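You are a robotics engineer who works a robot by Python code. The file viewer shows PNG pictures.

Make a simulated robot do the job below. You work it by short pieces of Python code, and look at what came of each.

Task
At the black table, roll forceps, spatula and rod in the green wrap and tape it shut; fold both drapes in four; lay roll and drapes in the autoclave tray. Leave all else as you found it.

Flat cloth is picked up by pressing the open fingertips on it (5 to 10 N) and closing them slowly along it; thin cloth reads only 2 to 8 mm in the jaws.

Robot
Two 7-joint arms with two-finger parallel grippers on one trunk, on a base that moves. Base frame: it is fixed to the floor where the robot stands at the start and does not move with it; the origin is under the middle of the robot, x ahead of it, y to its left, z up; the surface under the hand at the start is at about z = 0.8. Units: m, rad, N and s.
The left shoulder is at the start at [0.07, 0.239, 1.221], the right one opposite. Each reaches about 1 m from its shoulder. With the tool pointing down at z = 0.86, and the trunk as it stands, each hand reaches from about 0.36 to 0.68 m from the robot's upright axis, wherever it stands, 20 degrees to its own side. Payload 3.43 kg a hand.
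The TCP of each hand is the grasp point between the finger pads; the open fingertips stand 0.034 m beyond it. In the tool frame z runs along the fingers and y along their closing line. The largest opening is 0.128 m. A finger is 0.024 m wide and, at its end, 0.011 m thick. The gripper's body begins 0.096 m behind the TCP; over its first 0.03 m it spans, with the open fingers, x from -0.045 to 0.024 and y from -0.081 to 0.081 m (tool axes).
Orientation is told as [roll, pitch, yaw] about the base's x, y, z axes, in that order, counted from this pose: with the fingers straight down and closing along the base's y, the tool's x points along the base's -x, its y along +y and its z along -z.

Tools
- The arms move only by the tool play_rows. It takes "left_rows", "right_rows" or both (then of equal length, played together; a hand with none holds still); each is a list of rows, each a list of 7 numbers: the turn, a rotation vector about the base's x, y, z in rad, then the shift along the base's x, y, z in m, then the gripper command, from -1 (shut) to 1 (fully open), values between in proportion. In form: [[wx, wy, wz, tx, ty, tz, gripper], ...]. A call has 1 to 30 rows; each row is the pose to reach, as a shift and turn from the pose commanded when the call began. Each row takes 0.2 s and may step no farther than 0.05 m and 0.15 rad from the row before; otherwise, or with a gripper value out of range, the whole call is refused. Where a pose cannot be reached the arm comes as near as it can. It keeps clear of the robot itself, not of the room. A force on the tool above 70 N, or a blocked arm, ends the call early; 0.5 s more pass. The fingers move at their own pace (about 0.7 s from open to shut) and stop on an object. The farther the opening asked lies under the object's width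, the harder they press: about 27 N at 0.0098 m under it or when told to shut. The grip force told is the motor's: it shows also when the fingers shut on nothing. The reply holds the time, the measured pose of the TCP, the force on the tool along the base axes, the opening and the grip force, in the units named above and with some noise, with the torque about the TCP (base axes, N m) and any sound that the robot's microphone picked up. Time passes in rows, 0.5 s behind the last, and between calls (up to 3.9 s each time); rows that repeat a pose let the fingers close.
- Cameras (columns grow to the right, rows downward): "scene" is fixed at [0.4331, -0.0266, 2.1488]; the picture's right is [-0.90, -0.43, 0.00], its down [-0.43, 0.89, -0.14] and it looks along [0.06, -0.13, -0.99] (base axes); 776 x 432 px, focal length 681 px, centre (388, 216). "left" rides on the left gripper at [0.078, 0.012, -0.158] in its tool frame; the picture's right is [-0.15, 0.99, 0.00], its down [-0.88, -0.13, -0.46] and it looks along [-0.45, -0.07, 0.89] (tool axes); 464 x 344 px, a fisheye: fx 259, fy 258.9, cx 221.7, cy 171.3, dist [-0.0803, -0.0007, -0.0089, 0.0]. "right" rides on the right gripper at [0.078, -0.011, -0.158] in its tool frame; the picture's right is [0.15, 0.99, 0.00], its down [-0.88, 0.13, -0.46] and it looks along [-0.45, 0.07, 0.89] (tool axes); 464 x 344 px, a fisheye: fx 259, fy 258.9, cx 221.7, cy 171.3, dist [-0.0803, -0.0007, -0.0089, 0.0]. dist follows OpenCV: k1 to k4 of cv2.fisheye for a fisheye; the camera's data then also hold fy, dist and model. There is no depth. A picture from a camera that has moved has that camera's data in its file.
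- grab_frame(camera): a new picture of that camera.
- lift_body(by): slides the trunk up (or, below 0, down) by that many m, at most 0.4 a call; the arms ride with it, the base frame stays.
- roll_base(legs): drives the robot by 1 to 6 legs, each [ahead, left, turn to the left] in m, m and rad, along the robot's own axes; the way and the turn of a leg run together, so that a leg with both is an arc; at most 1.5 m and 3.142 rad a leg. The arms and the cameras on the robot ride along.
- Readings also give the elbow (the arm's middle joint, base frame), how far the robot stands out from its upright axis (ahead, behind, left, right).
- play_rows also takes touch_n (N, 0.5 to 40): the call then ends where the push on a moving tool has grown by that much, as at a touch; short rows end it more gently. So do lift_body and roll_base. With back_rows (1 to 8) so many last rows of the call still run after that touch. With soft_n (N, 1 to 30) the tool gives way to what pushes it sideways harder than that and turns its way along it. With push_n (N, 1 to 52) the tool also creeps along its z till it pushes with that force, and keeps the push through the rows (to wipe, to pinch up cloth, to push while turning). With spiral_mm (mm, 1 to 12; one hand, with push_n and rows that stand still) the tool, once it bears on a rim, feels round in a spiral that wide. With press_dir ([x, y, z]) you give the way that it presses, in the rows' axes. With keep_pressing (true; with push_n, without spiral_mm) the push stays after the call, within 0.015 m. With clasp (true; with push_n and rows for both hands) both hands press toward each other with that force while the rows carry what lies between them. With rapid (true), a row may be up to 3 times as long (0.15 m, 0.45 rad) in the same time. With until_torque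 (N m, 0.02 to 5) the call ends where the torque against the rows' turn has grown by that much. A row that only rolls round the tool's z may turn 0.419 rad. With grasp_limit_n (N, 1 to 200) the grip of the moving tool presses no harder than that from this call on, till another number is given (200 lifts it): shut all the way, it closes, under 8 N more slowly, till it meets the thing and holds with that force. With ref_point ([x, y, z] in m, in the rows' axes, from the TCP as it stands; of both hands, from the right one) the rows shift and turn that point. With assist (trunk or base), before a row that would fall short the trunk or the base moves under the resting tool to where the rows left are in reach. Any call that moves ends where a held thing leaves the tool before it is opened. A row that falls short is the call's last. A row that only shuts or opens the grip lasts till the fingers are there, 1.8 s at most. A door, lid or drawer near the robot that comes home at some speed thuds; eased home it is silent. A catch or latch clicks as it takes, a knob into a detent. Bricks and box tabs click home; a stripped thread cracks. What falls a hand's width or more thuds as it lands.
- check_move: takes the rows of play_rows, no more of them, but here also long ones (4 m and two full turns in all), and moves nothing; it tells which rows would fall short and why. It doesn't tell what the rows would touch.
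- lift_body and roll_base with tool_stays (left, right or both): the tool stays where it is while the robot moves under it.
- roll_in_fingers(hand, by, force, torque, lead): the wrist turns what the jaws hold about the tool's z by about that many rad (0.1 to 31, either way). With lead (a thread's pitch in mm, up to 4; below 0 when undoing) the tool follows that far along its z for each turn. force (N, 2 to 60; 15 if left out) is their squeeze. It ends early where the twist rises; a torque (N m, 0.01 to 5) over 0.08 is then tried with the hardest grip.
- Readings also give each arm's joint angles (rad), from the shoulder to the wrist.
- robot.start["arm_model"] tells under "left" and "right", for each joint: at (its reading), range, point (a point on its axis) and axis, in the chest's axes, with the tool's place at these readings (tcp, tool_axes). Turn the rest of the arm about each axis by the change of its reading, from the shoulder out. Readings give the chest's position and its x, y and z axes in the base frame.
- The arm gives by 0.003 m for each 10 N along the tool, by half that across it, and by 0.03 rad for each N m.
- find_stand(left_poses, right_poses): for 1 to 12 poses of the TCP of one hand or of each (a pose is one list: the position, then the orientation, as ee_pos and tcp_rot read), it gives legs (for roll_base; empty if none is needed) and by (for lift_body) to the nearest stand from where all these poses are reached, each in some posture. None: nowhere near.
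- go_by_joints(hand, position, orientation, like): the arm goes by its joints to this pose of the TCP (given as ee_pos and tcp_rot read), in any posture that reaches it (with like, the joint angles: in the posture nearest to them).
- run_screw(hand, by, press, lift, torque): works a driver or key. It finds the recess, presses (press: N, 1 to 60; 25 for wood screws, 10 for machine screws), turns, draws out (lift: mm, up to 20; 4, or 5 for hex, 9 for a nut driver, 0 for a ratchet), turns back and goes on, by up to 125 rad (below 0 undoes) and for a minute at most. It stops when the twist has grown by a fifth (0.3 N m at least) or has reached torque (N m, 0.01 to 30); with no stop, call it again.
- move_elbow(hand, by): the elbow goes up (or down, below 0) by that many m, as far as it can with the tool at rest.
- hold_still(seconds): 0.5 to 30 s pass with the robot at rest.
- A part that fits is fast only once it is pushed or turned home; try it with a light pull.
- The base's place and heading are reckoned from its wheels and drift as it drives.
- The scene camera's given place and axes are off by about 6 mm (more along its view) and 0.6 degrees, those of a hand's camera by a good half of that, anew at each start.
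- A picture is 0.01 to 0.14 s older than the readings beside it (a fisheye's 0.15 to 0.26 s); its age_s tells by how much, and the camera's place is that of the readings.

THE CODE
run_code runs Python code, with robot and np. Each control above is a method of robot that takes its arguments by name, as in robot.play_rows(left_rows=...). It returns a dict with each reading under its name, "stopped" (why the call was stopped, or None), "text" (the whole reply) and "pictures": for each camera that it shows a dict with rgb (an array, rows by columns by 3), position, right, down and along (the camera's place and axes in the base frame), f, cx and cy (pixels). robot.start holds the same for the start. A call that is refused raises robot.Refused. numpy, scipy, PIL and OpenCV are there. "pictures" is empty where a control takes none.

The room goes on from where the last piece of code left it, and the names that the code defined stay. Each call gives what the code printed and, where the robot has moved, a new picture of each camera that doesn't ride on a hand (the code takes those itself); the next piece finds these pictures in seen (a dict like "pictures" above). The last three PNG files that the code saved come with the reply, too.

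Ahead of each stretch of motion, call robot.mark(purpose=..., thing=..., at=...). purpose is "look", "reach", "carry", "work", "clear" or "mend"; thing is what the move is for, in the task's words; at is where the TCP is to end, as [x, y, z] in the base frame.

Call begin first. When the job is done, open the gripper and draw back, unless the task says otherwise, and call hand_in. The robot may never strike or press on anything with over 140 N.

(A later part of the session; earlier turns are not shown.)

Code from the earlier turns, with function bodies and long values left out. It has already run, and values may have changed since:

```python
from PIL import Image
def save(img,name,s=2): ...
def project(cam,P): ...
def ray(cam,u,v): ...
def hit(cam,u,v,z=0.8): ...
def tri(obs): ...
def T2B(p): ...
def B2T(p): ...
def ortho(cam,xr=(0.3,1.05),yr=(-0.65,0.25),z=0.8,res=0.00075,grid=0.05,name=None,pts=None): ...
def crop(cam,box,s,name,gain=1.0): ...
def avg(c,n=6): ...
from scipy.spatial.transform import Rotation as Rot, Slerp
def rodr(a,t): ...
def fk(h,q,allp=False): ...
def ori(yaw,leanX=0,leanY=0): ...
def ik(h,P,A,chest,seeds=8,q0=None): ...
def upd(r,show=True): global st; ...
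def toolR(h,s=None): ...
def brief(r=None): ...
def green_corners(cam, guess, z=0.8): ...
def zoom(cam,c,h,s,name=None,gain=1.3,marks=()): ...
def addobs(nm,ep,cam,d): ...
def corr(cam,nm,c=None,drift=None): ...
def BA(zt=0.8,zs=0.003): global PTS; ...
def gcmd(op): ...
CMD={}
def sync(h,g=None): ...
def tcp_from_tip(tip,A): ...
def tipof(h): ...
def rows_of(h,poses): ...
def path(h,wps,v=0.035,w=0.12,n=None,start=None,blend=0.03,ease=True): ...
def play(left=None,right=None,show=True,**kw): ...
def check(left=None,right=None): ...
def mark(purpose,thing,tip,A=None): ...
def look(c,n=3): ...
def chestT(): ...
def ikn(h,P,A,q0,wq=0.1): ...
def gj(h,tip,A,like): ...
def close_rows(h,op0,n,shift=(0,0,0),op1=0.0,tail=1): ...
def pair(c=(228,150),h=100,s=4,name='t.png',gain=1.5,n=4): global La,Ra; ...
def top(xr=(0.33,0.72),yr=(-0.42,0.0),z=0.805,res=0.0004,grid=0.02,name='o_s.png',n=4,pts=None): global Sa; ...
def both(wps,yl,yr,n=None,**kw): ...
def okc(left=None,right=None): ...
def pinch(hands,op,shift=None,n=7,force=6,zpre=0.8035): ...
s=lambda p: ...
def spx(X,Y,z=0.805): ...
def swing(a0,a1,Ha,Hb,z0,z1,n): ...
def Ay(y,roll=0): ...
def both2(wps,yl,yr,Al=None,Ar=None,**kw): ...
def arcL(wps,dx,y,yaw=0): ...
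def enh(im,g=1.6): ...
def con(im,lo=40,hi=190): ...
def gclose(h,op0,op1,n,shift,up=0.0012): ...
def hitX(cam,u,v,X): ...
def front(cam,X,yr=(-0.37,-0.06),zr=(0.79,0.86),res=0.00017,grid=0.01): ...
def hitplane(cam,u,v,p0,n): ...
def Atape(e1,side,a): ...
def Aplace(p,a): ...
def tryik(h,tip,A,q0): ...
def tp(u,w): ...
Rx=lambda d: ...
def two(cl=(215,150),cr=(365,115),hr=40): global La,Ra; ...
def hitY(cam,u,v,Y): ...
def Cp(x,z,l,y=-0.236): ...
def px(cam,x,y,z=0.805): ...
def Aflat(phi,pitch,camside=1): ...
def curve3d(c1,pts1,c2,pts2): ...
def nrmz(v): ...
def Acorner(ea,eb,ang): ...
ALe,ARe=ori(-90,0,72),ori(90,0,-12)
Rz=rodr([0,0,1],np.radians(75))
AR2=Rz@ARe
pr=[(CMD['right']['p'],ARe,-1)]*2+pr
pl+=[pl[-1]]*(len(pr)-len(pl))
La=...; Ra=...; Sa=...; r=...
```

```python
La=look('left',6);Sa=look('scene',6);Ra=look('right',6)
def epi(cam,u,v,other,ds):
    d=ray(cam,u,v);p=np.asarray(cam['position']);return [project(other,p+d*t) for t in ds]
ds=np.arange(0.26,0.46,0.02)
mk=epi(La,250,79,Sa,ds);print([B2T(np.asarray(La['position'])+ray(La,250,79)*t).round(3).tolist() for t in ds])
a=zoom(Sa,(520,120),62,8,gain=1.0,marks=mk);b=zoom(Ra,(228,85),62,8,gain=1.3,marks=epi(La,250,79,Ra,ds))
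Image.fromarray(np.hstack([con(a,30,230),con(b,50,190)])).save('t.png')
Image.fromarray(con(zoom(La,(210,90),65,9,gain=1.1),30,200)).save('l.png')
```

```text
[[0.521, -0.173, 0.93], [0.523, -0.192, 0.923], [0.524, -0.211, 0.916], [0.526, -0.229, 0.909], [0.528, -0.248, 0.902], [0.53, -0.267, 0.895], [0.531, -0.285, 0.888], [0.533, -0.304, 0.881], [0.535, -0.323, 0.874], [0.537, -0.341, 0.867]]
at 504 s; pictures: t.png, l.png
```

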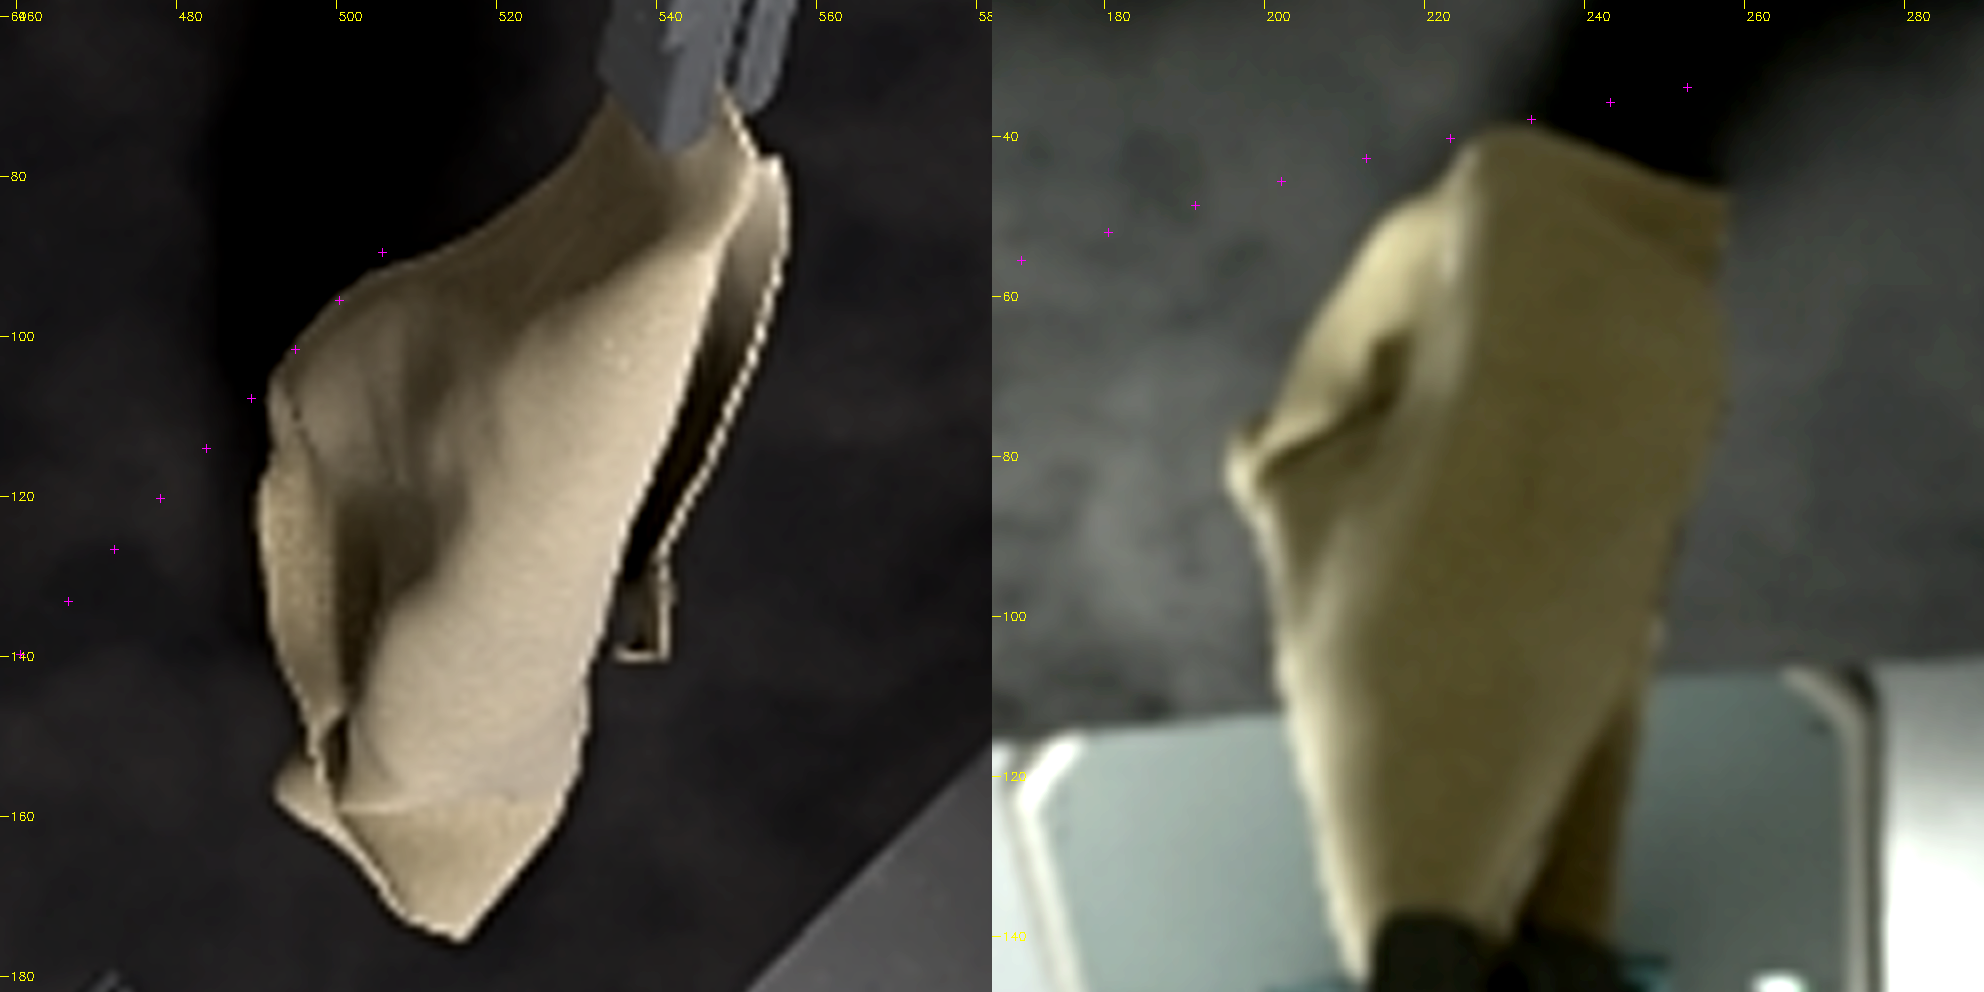

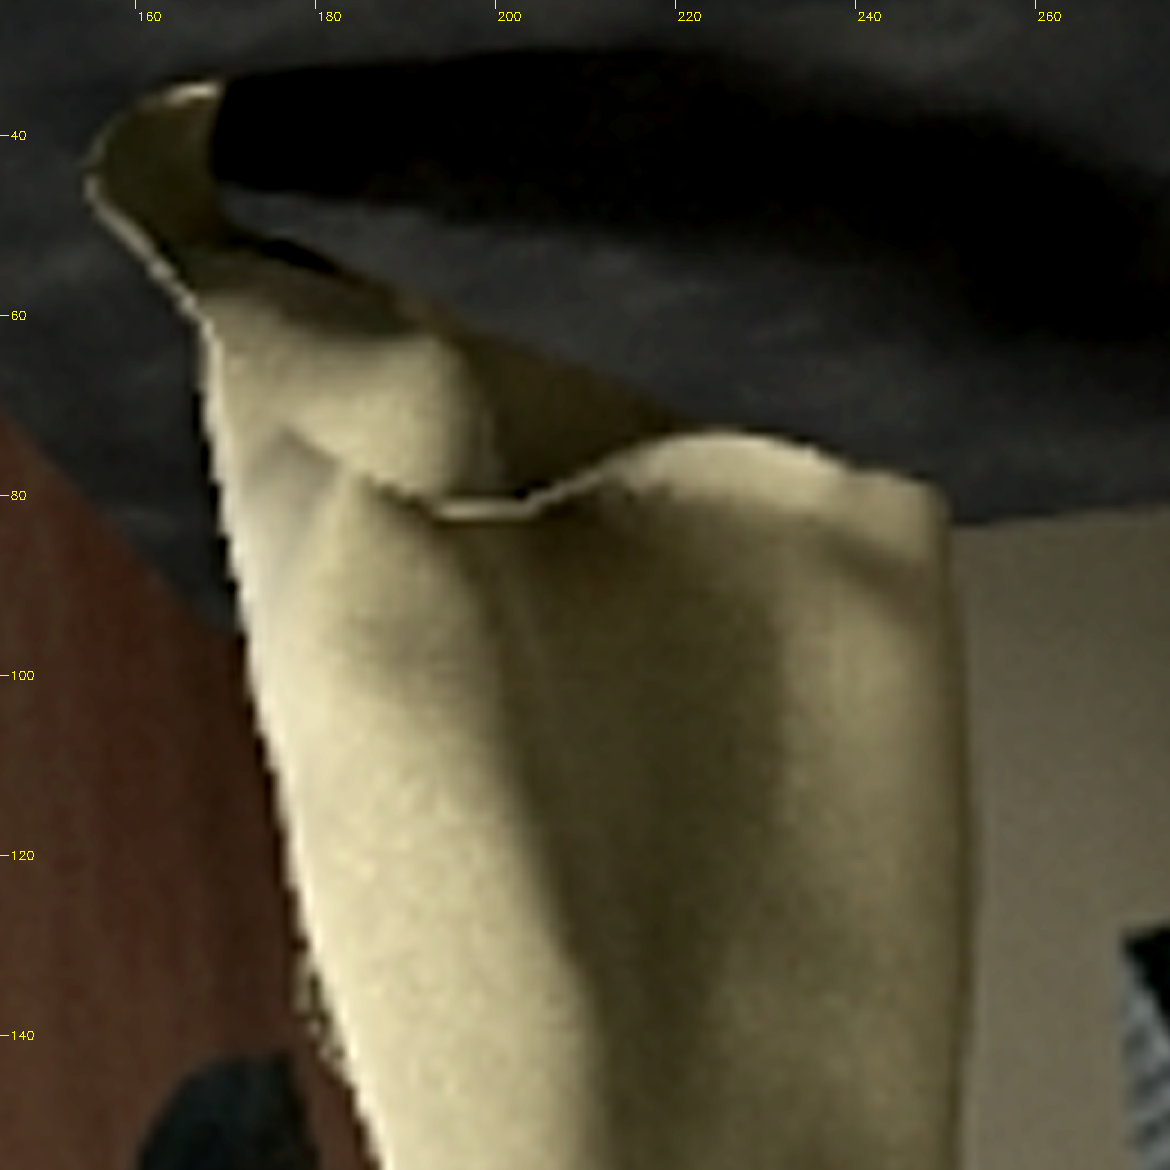

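```python
zs=np.arange(0.88,1.02,0.02)
mk=[project(La,hit(Sa,541.3,140.3,z)) for z in zs];print(np.round(mk,1))
Image.fromarray(np.hstack([con(zoom(La,(182,125),36,12,gain=1.1,marks=mk),20,220),con(zoom(Sa,(540,125),27,16,gain=1.3),20,230)])).save('t.png')
for z in zs: print(z.round(2),B2T(hit(Sa,541.3,140.3,z)).round(3),B2T(hit(Sa,535,140,z)).round(3))
for z in (0.89,0.91,0.93): print('C',B2T(hit(Ra,257.5,47,z)).round(3),project(Sa,hit(Ra,257.5,47,z)).round(1))
```

```text
[[177.   91.5]
 [176.9 102. ]
 [177.  113.2]
 [177.1 125.2]
 [177.3 137.9]
 [177.6 151.4]
 [178.  165.5]
 [178.5 180.3]]
0.88 [ 0.417 -0.313  0.88 ] [ 0.426 -0.305  0.88 ]
0.9 [ 0.417 -0.306  0.9  ] [ 0.426 -0.298  0.9  ]
0.92 [ 0.417 -0.299  0.92 ] [ 0.425 -0.291  0.92 ]
0.94 [ 0.417 -0.293  0.94 ] [ 0.425 -0.285  0.94 ]
0.96 [ 0.417 -0.286  0.96 ] [ 0.425 -0.278  0.96 ]
0.98 [ 0.416 -0.279  0.98 ] [ 0.425 -0.271  0.98 ]
1.0 [ 0.416 -0.272  1.   ] [ 0.424 -0.265  1.   ]
1.02 [ 0.416 -0.265  1.02 ] [ 0.424 -0.258  1.02 ]
C [ 0.513 -0.346  0.89 ] [518.1  92.6]
C [ 0.517 -0.344  0.91 ] [518.1  88.4]
C [ 0.521 -0.342  0.93 ] [518.   84.2]
at 504 s; pictures: t.png
```

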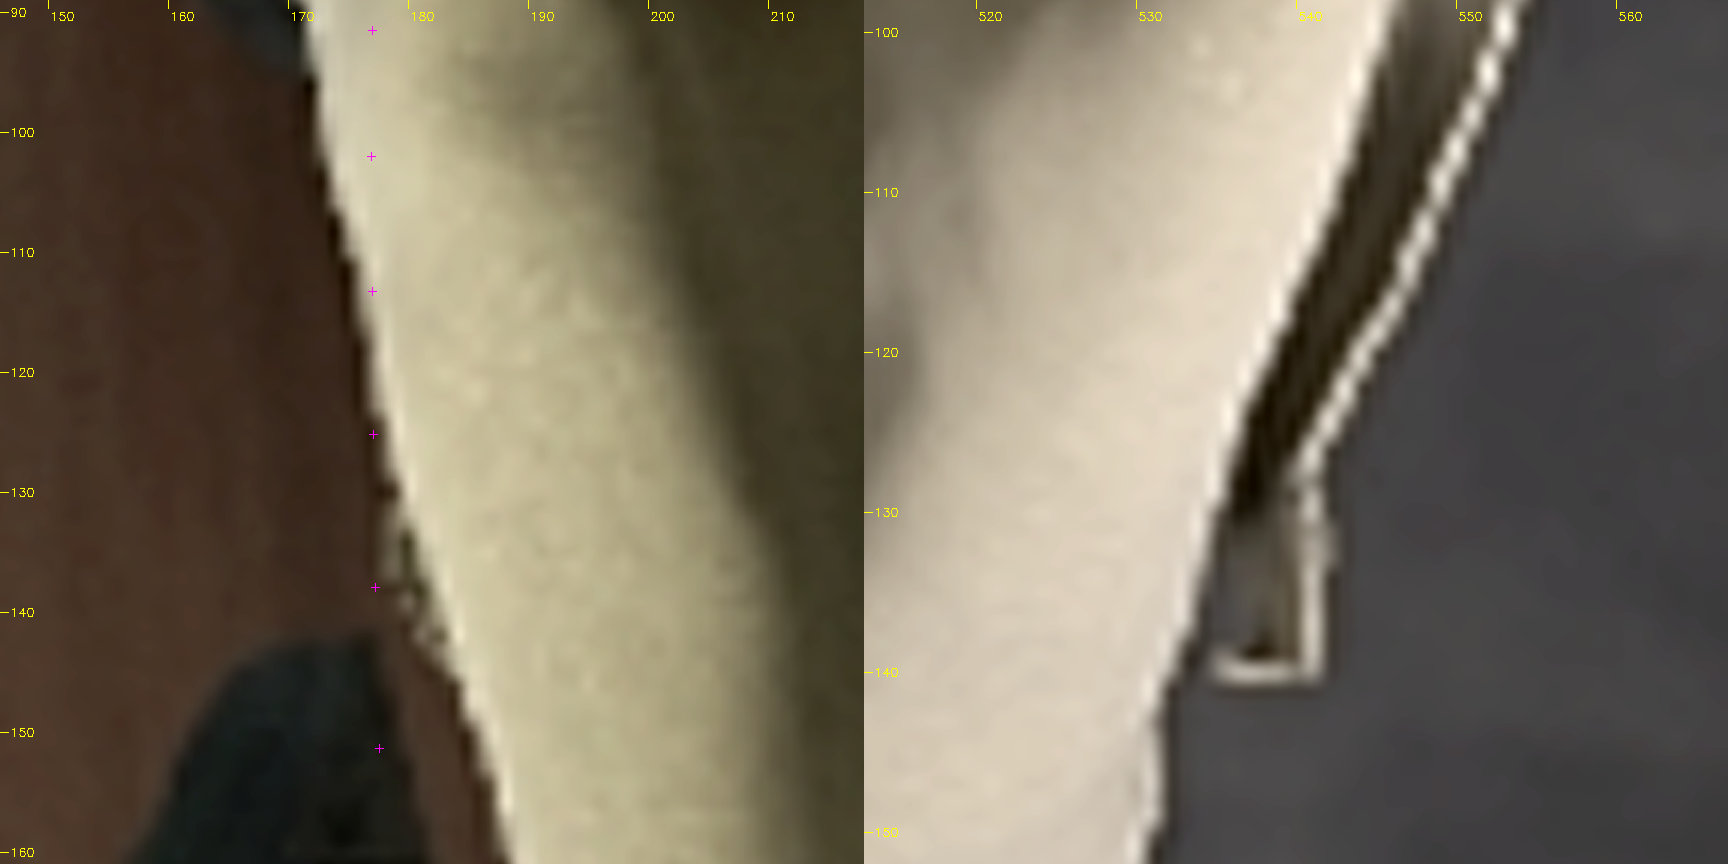

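```python
AR3=rodr([0,0,1],np.radians(-25))@ARe
pr=path('right',[([0.49,-0.29,1.205],rodr([0,0,1],np.radians(55))@ARe,None),([0.49,-0.29,1.205],rodr([0,0,1],np.radians(-12))@ARe,None),([0.49,-0.29,1.18],AR3,None)],n=21)
pl=path('left',[([0.49,-0.135,0.975],ori(-90,0,72),gcmd(0.05))],n=21)
if okc(pl,pr):
    mark('work','beige drape',[0.49,-0.29,1.18],AR3)
    play(left=pl,right=pr)
    r=robot.hold_still(seconds=1.5);upd(r,False)
    La=look('left',2);Sa=look('scene',2);Ra=look('right',2)
    Image.fromarray(np.hstack([zoom(La,(222,130),120,4,gain=1.1),zoom(Sa,(510,115),60,8,gain=1.1)])).save('t.png')
```

```text
check: every row is in reach
L T [ 0.4896 -0.1026  0.9864] z [ 0.   -0.95 -0.31] x [-0.    0.31 -0.95] F [-1.9 -0.9  3.6] op 0.0517 g 0.0 q [ 0.92  0.91 -1.14  1.88  2.25 -0.76 -1.19] elb [0.25 0.36 1.07]
R T [ 0.4867 -0.2972  1.2136] z [ 0.09  0.19 -0.98] x [-0.41 -0.89 -0.21] F [ 0.1  0.8 -0.3] op 0.0019 g 27.4 q [ 2.18  0.6  -1.79  1.91  2.06 -1.34  0.12] elb [ 0.33 -0.65  1.44]
t 508.4 chest [-0.049 -0.202  1.232]
at 511 s; pictures: scene, t.png
```

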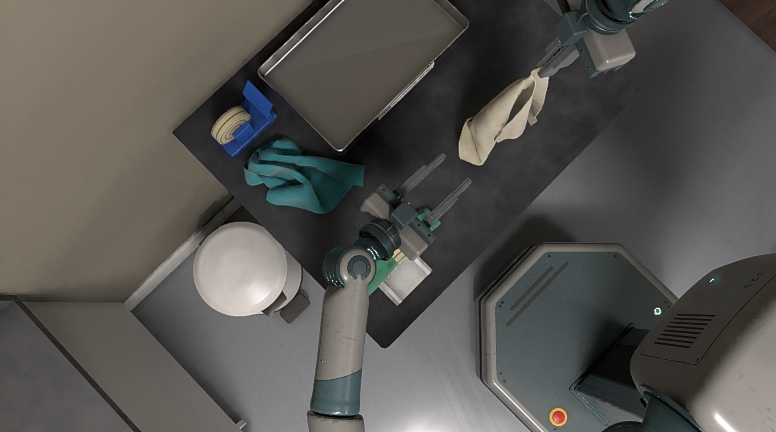

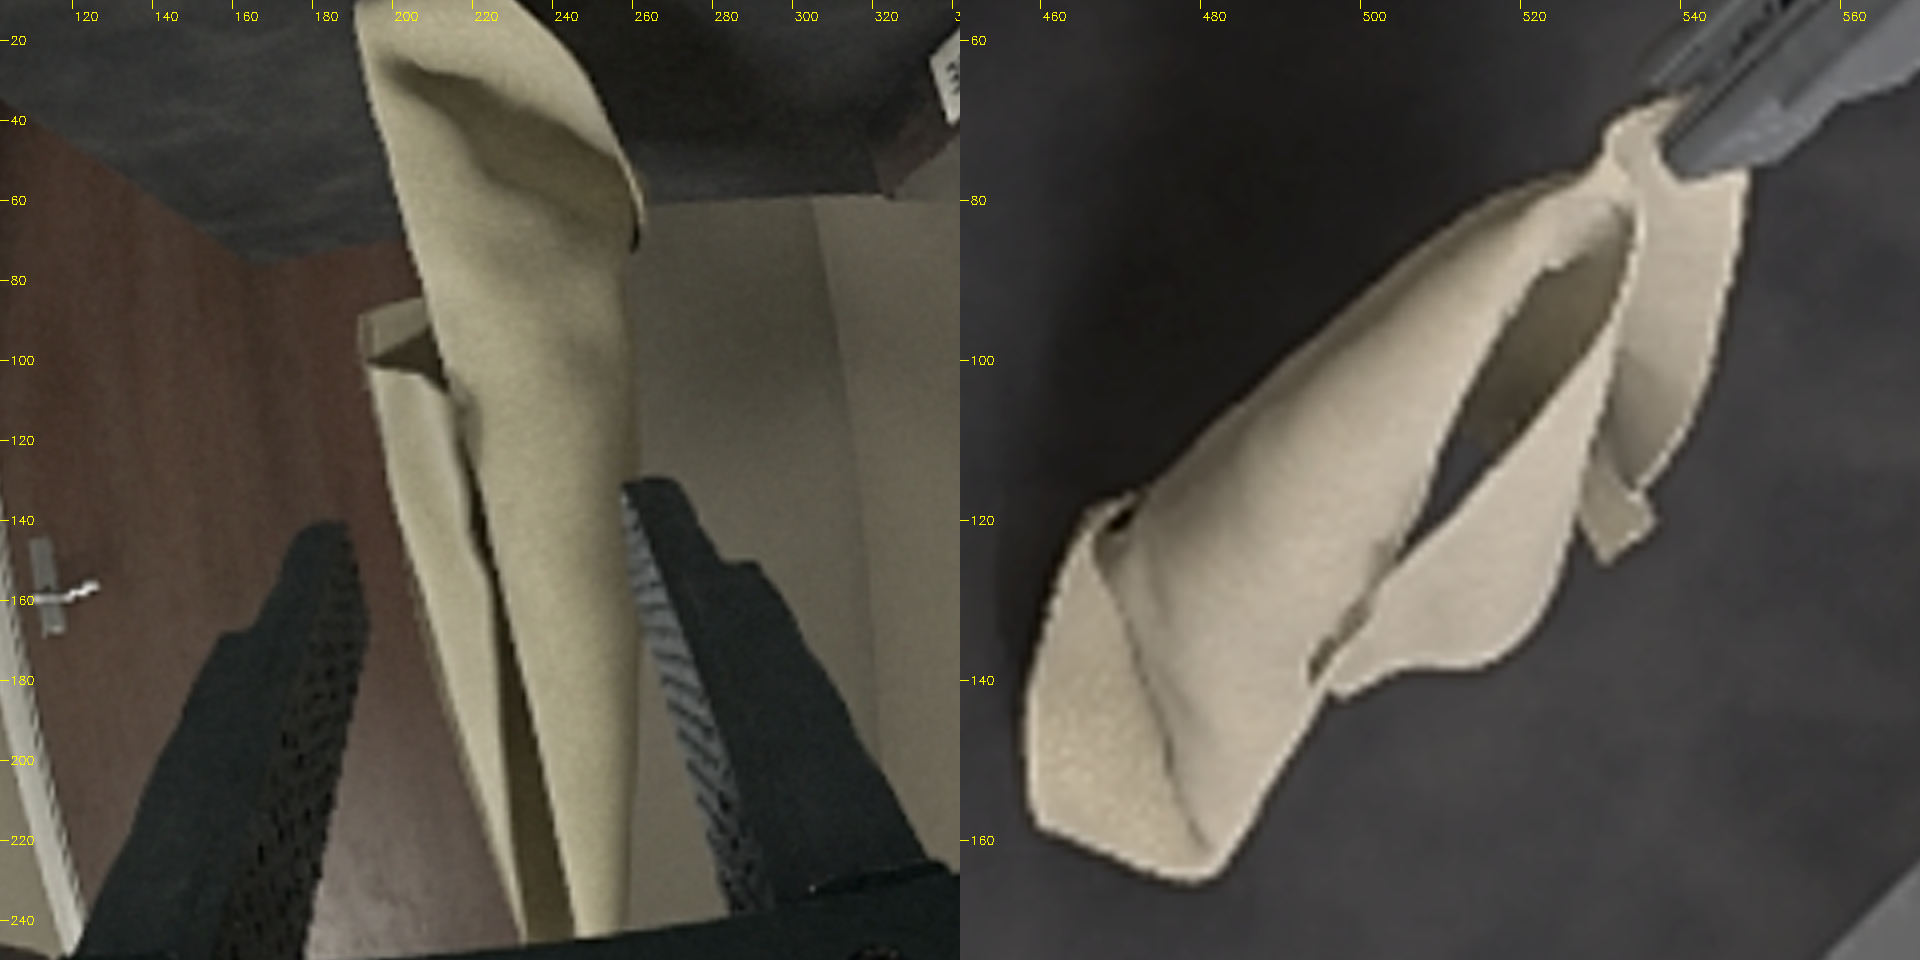

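```python
La=look('left',6);Sa=look('scene',6)
Image.fromarray(np.hstack([con(zoom(La,(218,140),60,8,gain=1.1),20,210),con(zoom(Sa,(512,118),30,16,gain=1.0),60,230)])).save('t.png')
print(curve3d(Sa,[(497,141.5),(499,135),(503,128),(510,120.5),(518,112),(525,104),(531,96)],La,[(218,108),(216.5,120),(219,135),(220.5,148),(224.5,157),(226,180),(228.5,205),(233,245)]))
print(curve3d(Sa,[(498,142),(502,140),(506,138.5),(511,138.3),(516,138),(521,135)],La,[(218,110),(213,107),(208,103),(200,102),(193.5,101)]))
```

```text
[[ 0.4755 -0.2313  0.947   3.4   ]
 [ 0.478  -0.2422  0.9472  0.5   ]
 [ 0.4792 -0.2451  0.9841  0.    ]
 [ 0.4796 -0.2617  0.9903  0.    ]
 [ 0.478  -0.269   1.0301  0.    ]
 [ 0.4764 -0.2703  1.0774  0.    ]
 [ 0.4758 -0.2712  1.119   0.3   ]]
[[ 0.4707 -0.2378  0.9258  0.    ]
 [ 0.4683 -0.2463  0.9242  0.    ]
 [ 0.4651 -0.2541  0.9226  0.    ]
 [ 0.459  -0.2618  0.9201  0.    ]
 [ 0.453  -0.2698  0.9174  0.    ]
 [ 0.4505 -0.2811  0.9155  0.    ]]
at 511 s; pictures: t.png
```

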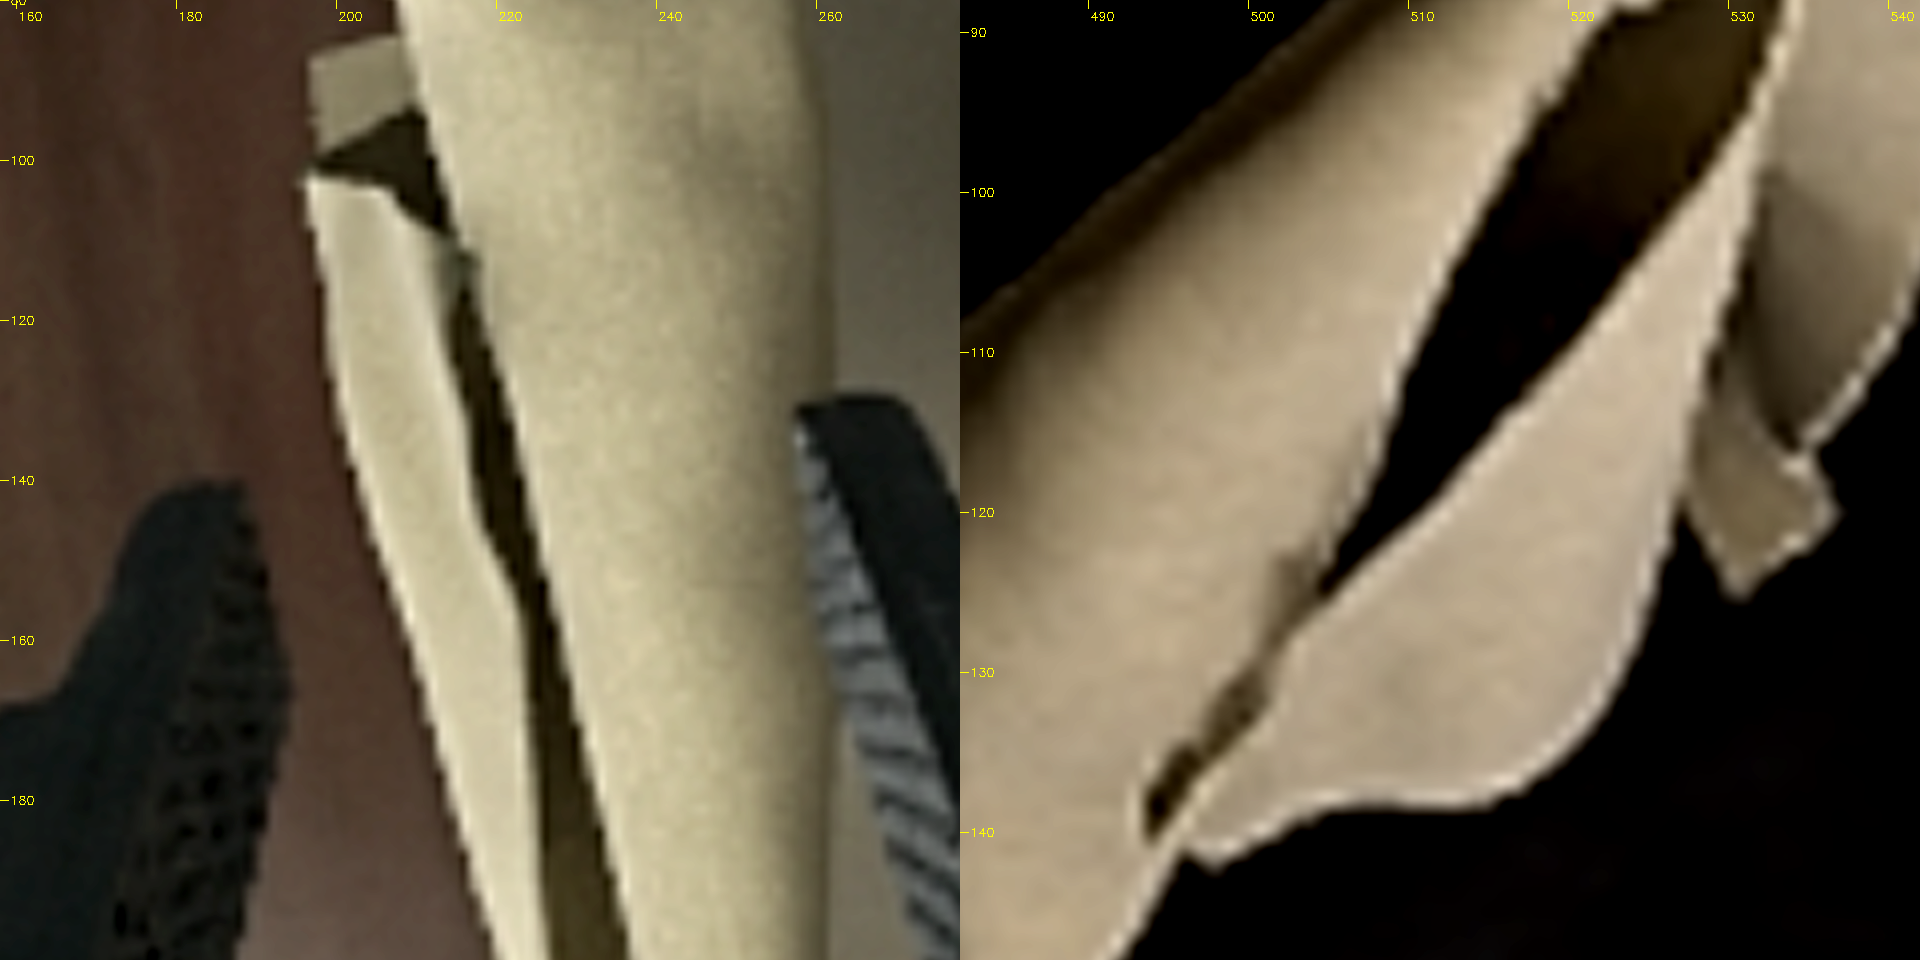

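```python
Ae=ori(-90,0,74)
pl=path('left',[([0.468,-0.20,1.06],Ae,gcmd(0.034)),([0.4635,-0.24,1.07],Ae,None)],v=0.022)
pc=path('left',[([0.4635,-0.288,1.07],Ae,None),([0.463,-0.255,0.94],Ae,None)],start=s(pl),n=8)
if okc(pl+pc):
    mark('reach','beige drape',[0.463,-0.255,0.94],Ae)
    play(left=pl)
    La=look('left',4);Sa=look('scene',4)
    Image.fromarray(np.hstack([zoom(La,(228,120),80,6,gain=1.1,marks=[project(La,T2B(np.array([0.4805,y,1.07]))) for y in (-0.26,-0.275,-0.29)]),zoom(Sa,(515,110),40,12,gain=1.1)])).save('t.png')
```

```text
check: every row is in reach
L T [ 0.4633 -0.2071  1.0799] z [ 0.   -0.96 -0.28] x [-0.    0.28 -0.96] F [-1.4 -0.4  3.5] op 0.0346 g 0.1 q [ 1.17  0.79 -1.28  2.07  2.02 -0.54 -0.73] elb [0.31 0.32 1.11]
R T [ 0.4868 -0.2985  1.2134] z [ 0.09  0.19 -0.98] x [-0.41 -0.89 -0.21] F [ 0.2  0.6 -0.5] op 0.0019 g 26.9 q [ 2.19  0.6  -1.8   1.91  2.06 -1.32  0.11] elb [ 0.33 -0.65  1.44]
t 513.4 chest [-0.049 -0.202  1.232]
at 513 s; pictures: scene, t.png
```

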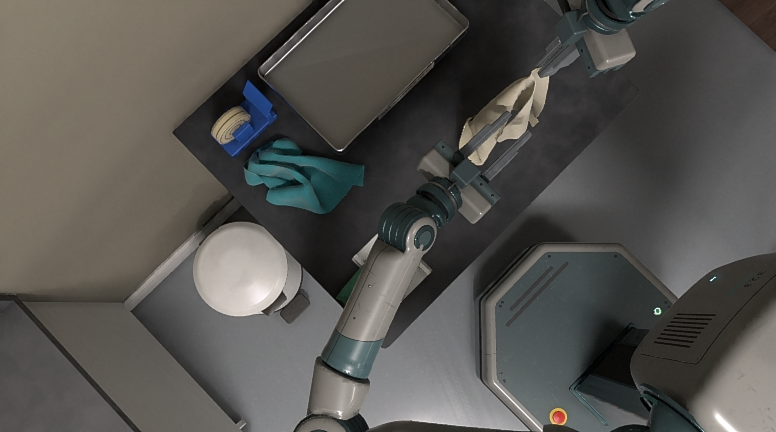

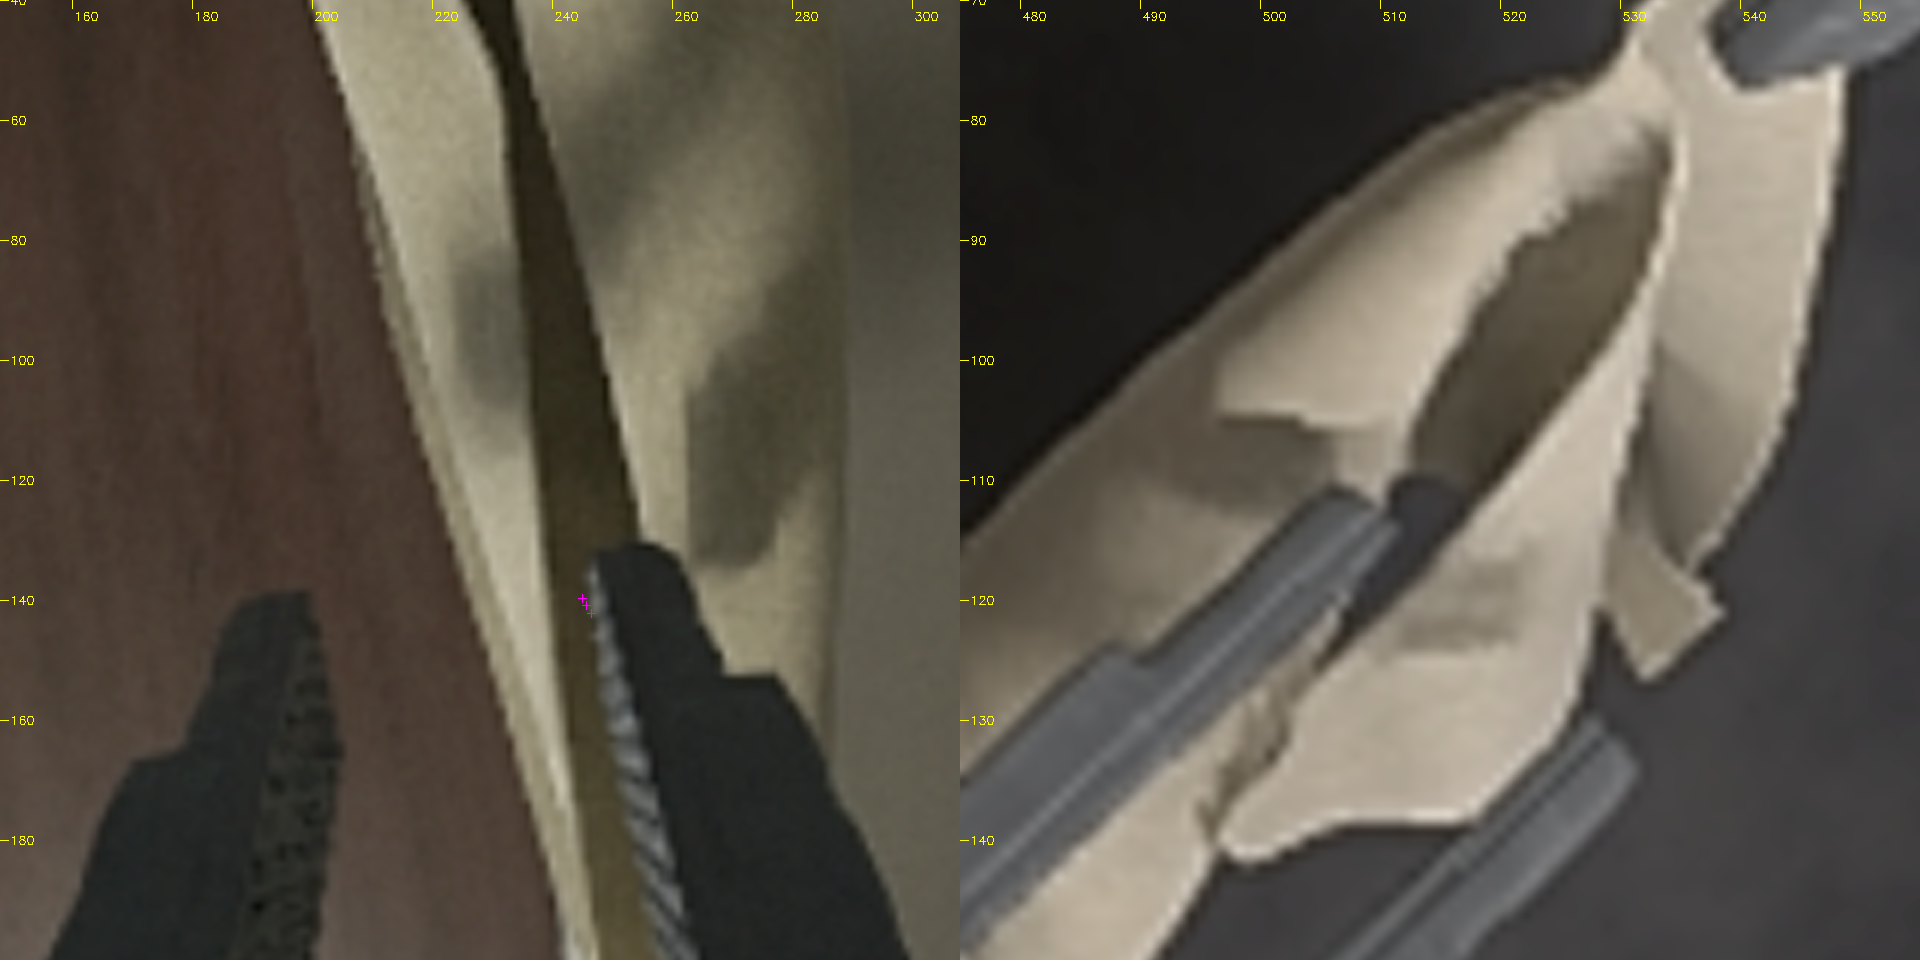

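```python
pl=path('left',[([0.4615,-0.289,1.068],Ae,None),([0.4625,-0.286,1.03],Ae,None),([0.463,-0.272,0.985],Ae,None),([0.462,-0.259,0.945],Ae,None)],v=0.014,blend=0.008)
if okc(pl):
    play(left=pl)
    La=look('left',3);Sa=look('scene',3)
    Image.fromarray(np.hstack([zoom(La,(222,150),60,8,gain=1.1),zoom(Sa,(510,125),30,16,gain=1.1)])).save('t.png')
```

```text
check: every row is in reach
L T [ 0.4618 -0.2267  0.9542] z [ 0.   -0.96 -0.28] x [-0.    0.28 -0.96] F [-1.8 -0.3  3.6] op 0.0346 g 0.0 q [ 0.93  0.71 -1.3   1.94  2.   -0.51 -0.99] elb [0.29 0.3  1.03]
R T [ 0.4867 -0.2984  1.2134] z [ 0.09  0.19 -0.98] x [-0.41 -0.89 -0.21] F [ 0.1  0.5 -0.2] op 0.0019 g 27.2 q [ 2.19  0.6  -1.8   1.91  2.06 -1.32  0.11] elb [ 0.33 -0.65  1.44]
t 517.0 chest [-0.049 -0.202  1.232]
at 517 s; pictures: scene, t.png
```

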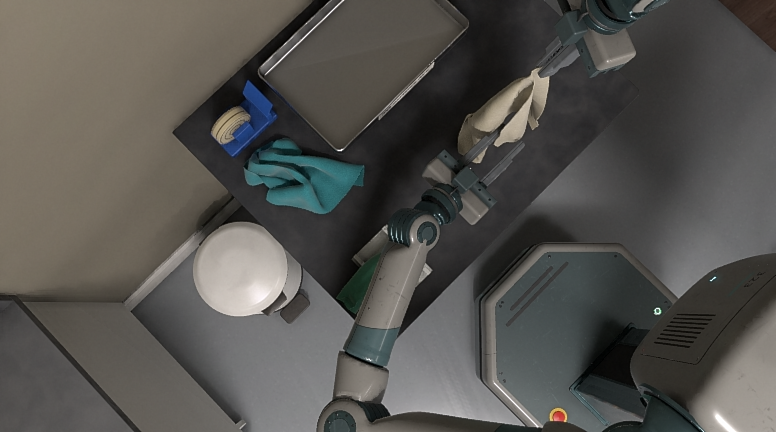

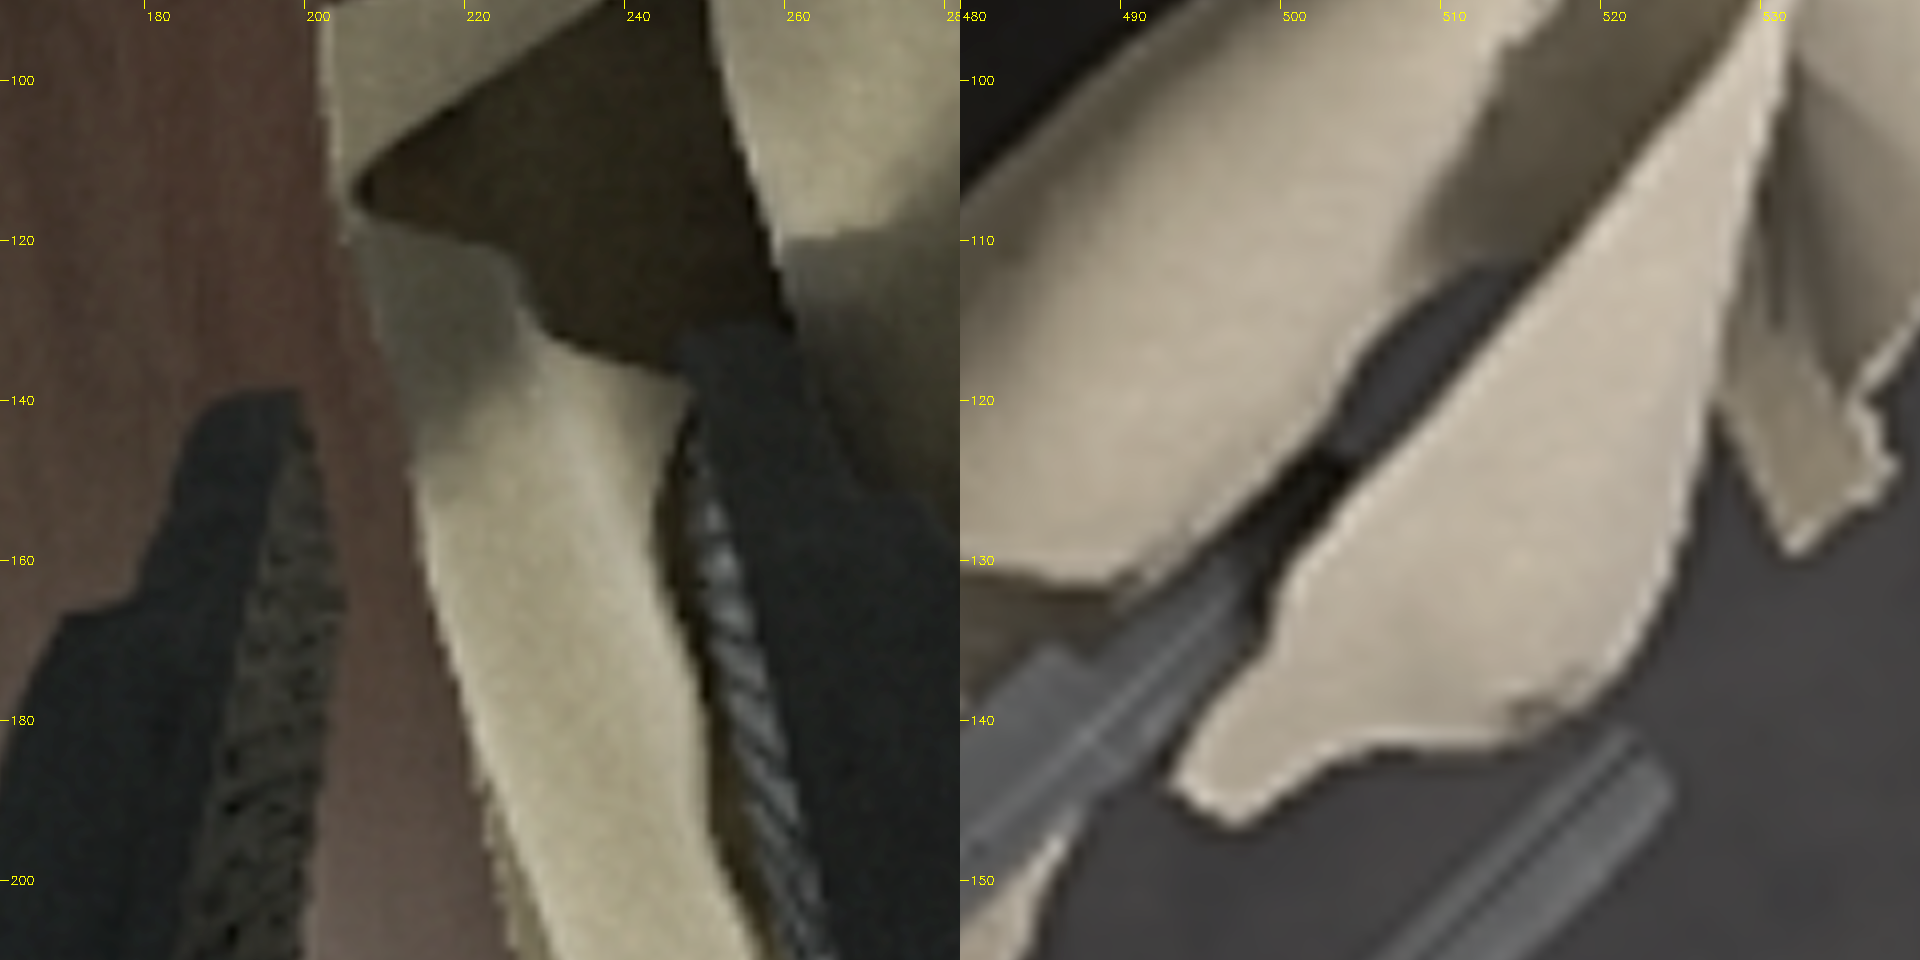

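```python
p,e=tri([(La,247,137),(Sa,493.3,144)]);PA2=B2T(p);print(PA2.round(4),e)
loc=Ae.T@(PA2-tipof('left'));print('tool',loc.round(4))
# want the corner at tool x=+0.010, z=-0.022 (its tip is bent, so it straightens outward a little)
d=Ae@np.array([loc[0]-0.010,0,loc[2]+0.021]);print(d.round(4))
t=tipof('left')+np.clip(d,-0.012,0.012)
pl=path('left',[(t+[0.004,0,0],Ae,gcmd(0.024)),(t+[0.008,0,0],Ae,gcmd(0.01))],n=4,ease=False)
pl+=[(pl[-1][0],Ae,-1)]*2
play(left=pl)
La=look('left',2);Sa=look('scene',2)
Image.fromarray(np.hstack([zoom(La,(222,150),60,8,gain=1.1),zoom(Sa,(510,125),30,16,gain=1.1)])).save('t.png')
```

```text
[ 0.4756 -0.2258  0.9361] [array([-3.1,  0.3]), array([-0.8, -0.7])]
tool [ 0.0176  0.0138 -0.0299]
[-0.      0.0106 -0.0048]
L T [ 0.4694 -0.2164  0.9492] z [-0.   -0.96 -0.27] x [-0.    0.27 -0.96] F [-2.  -0.4  3.5] op 0.0023 g 10.2 q [ 0.9   0.72 -1.26  1.91  2.04 -0.55 -1.05] elb [0.29 0.3  1.03]
R T [ 0.4867 -0.2983  1.2135] z [ 0.09  0.19 -0.98] x [-0.41 -0.89 -0.21] F [ 0.3  0.6 -0.3] op 0.0019 g 27.0 q [ 2.19  0.6  -1.8   1.91  2.06 -1.32  0.11] elb [ 0.33 -0.65  1.44]
t 523.7 chest [-0.049 -0.202  1.232]
at 524 s; pictures: scene, t.png
```

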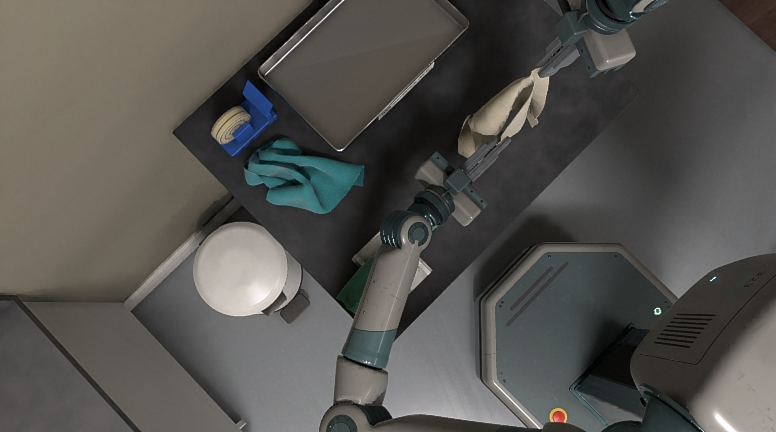

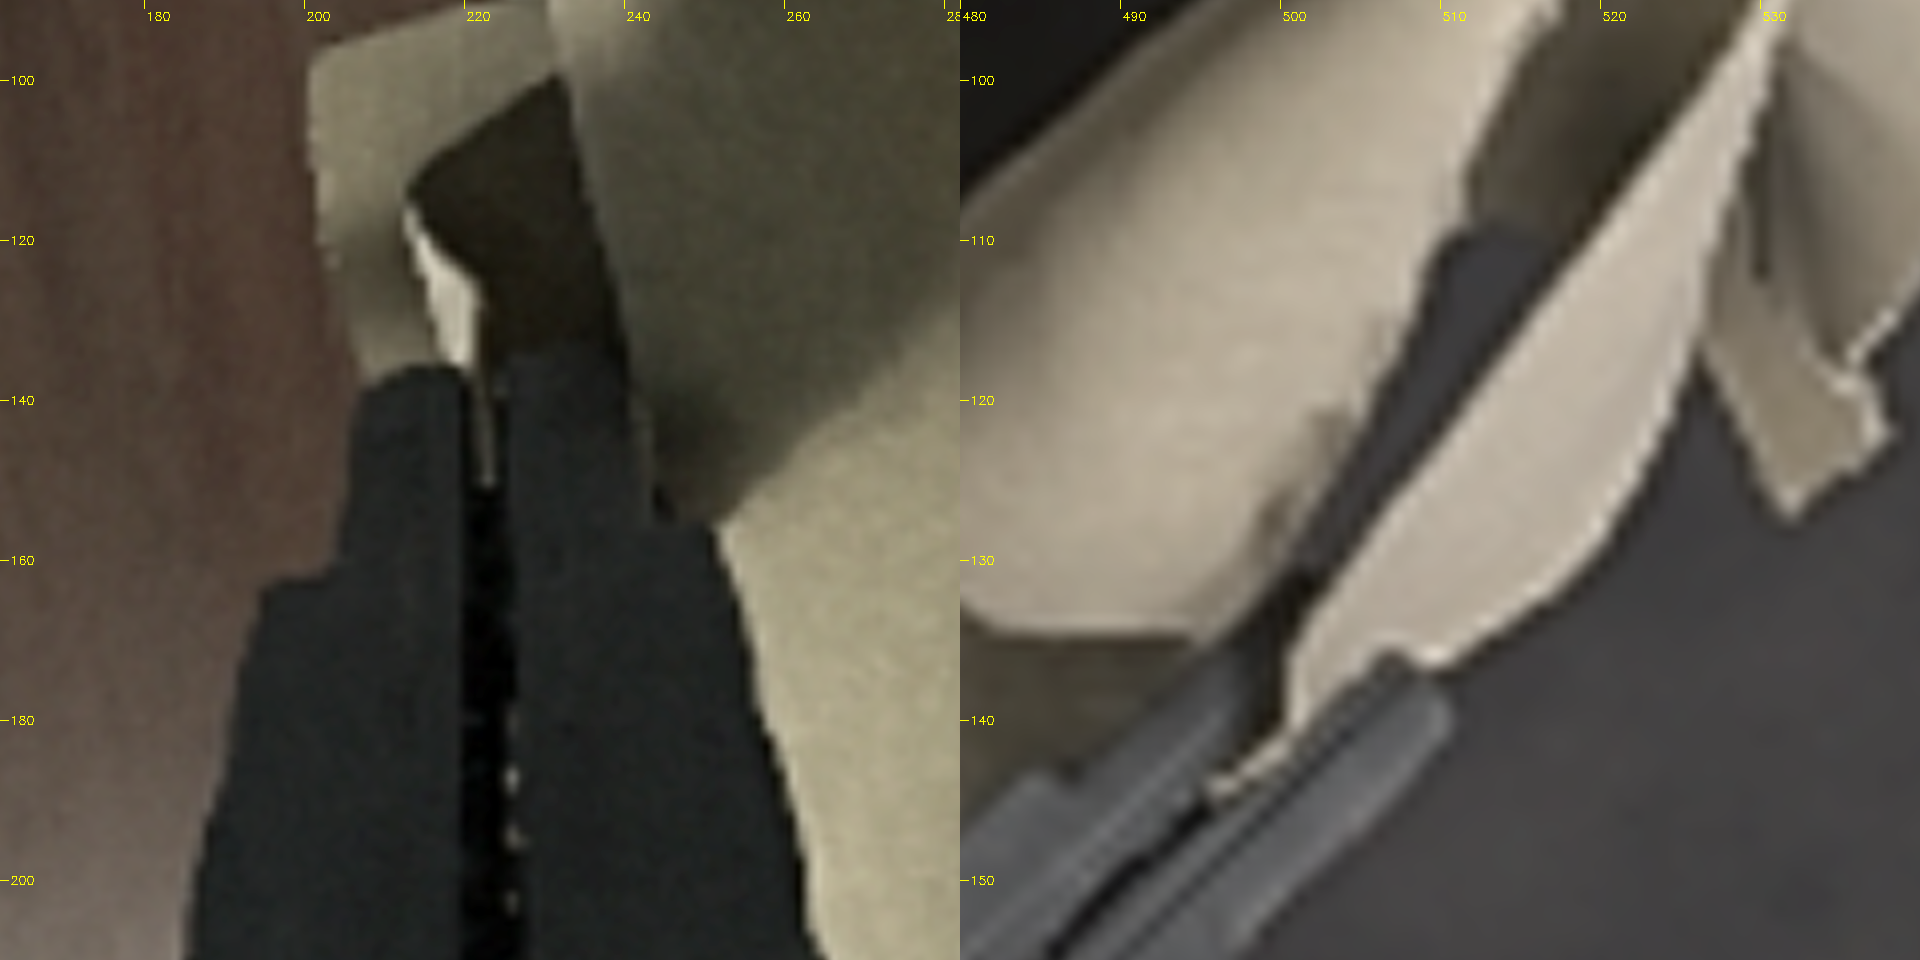

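```python
def swing(c1,r1,ALe,ARe,n=20,th1=0.0,cu=1.3):
    tl,tr=tipof('left'),tipof('right');c0=(tl+tr)/2;v0=tl-tr;th0=np.arctan2(v0[2],v0[1]);r0=np.hypot(v0[1],v0[2])
    sl=Slerp([0,1],Rot.from_matrix([CMD['left']['A'],ALe]));sr=Slerp([0,1],Rot.from_matrix([CMD['right']['A'],ARe]));wl=[];wr=[]
    for u in np.linspace(0,1,9)[1:]:
        th=th0+(th1-th0)*u;r=r0+(r1-r0)*u;v=np.array([v0[0]*(1-u),r*np.cos(th),r*np.sin(th)]);c=c0+(np.array(c1)-c0)*min(1,cu*u)
        wl.append((c+v/2,sl(u).as_matrix(),-1));wr.append((c-v/2,sr(u).as_matrix(),-1))
    return path('left',wl,n=n,w=10,blend=0.01),path('right',wr,n=n,w=10,blend=0.01)
pl,pr=swing([0.55,-0.25,1.15],0.258,ori(-90,0,10),ori(90,0,-10),n=20)
if okc(pl,pr):
    mark('work','beige drape',[0.55,-0.121,1.15],ori(-90,0,10))
    play(left=pl,right=pr)
    r=robot.hold_still(seconds=1.0);upd(r,False)
    pair((226,130),130,3,gain=1.2,n=1);Sa=look('scene',1);zoom(Sa,(470,110),100,5,'c1.png',gain=1.1)
```

```text
check: every row is in reach
L T [ 0.5496 -0.1158  1.1836] z [ 0.   -0.18 -0.98] x [ 0.    0.98 -0.18] F [-0.2 -0.3  0. ] op 0.0023 g 10.5 q [ 1.9   0.5  -1.55  1.65  1.93 -1.56 -0.4 ] elb [0.38 0.22 1.36]
R T [ 0.5501 -0.3858  1.1833] z [-0.    0.18 -0.98] x [ 0.   -0.98 -0.18] F [ 0.   0.8 -0.1] op 0.0019 g 26.3 q [ 2.05  0.7  -1.78  1.7   2.04 -1.48 -0.59] elb [ 0.33 -0.69  1.39]
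t 529.0 chest [-0.048 -0.203  1.232]
at 530 s; pictures: scene, t.png, c1.png
```

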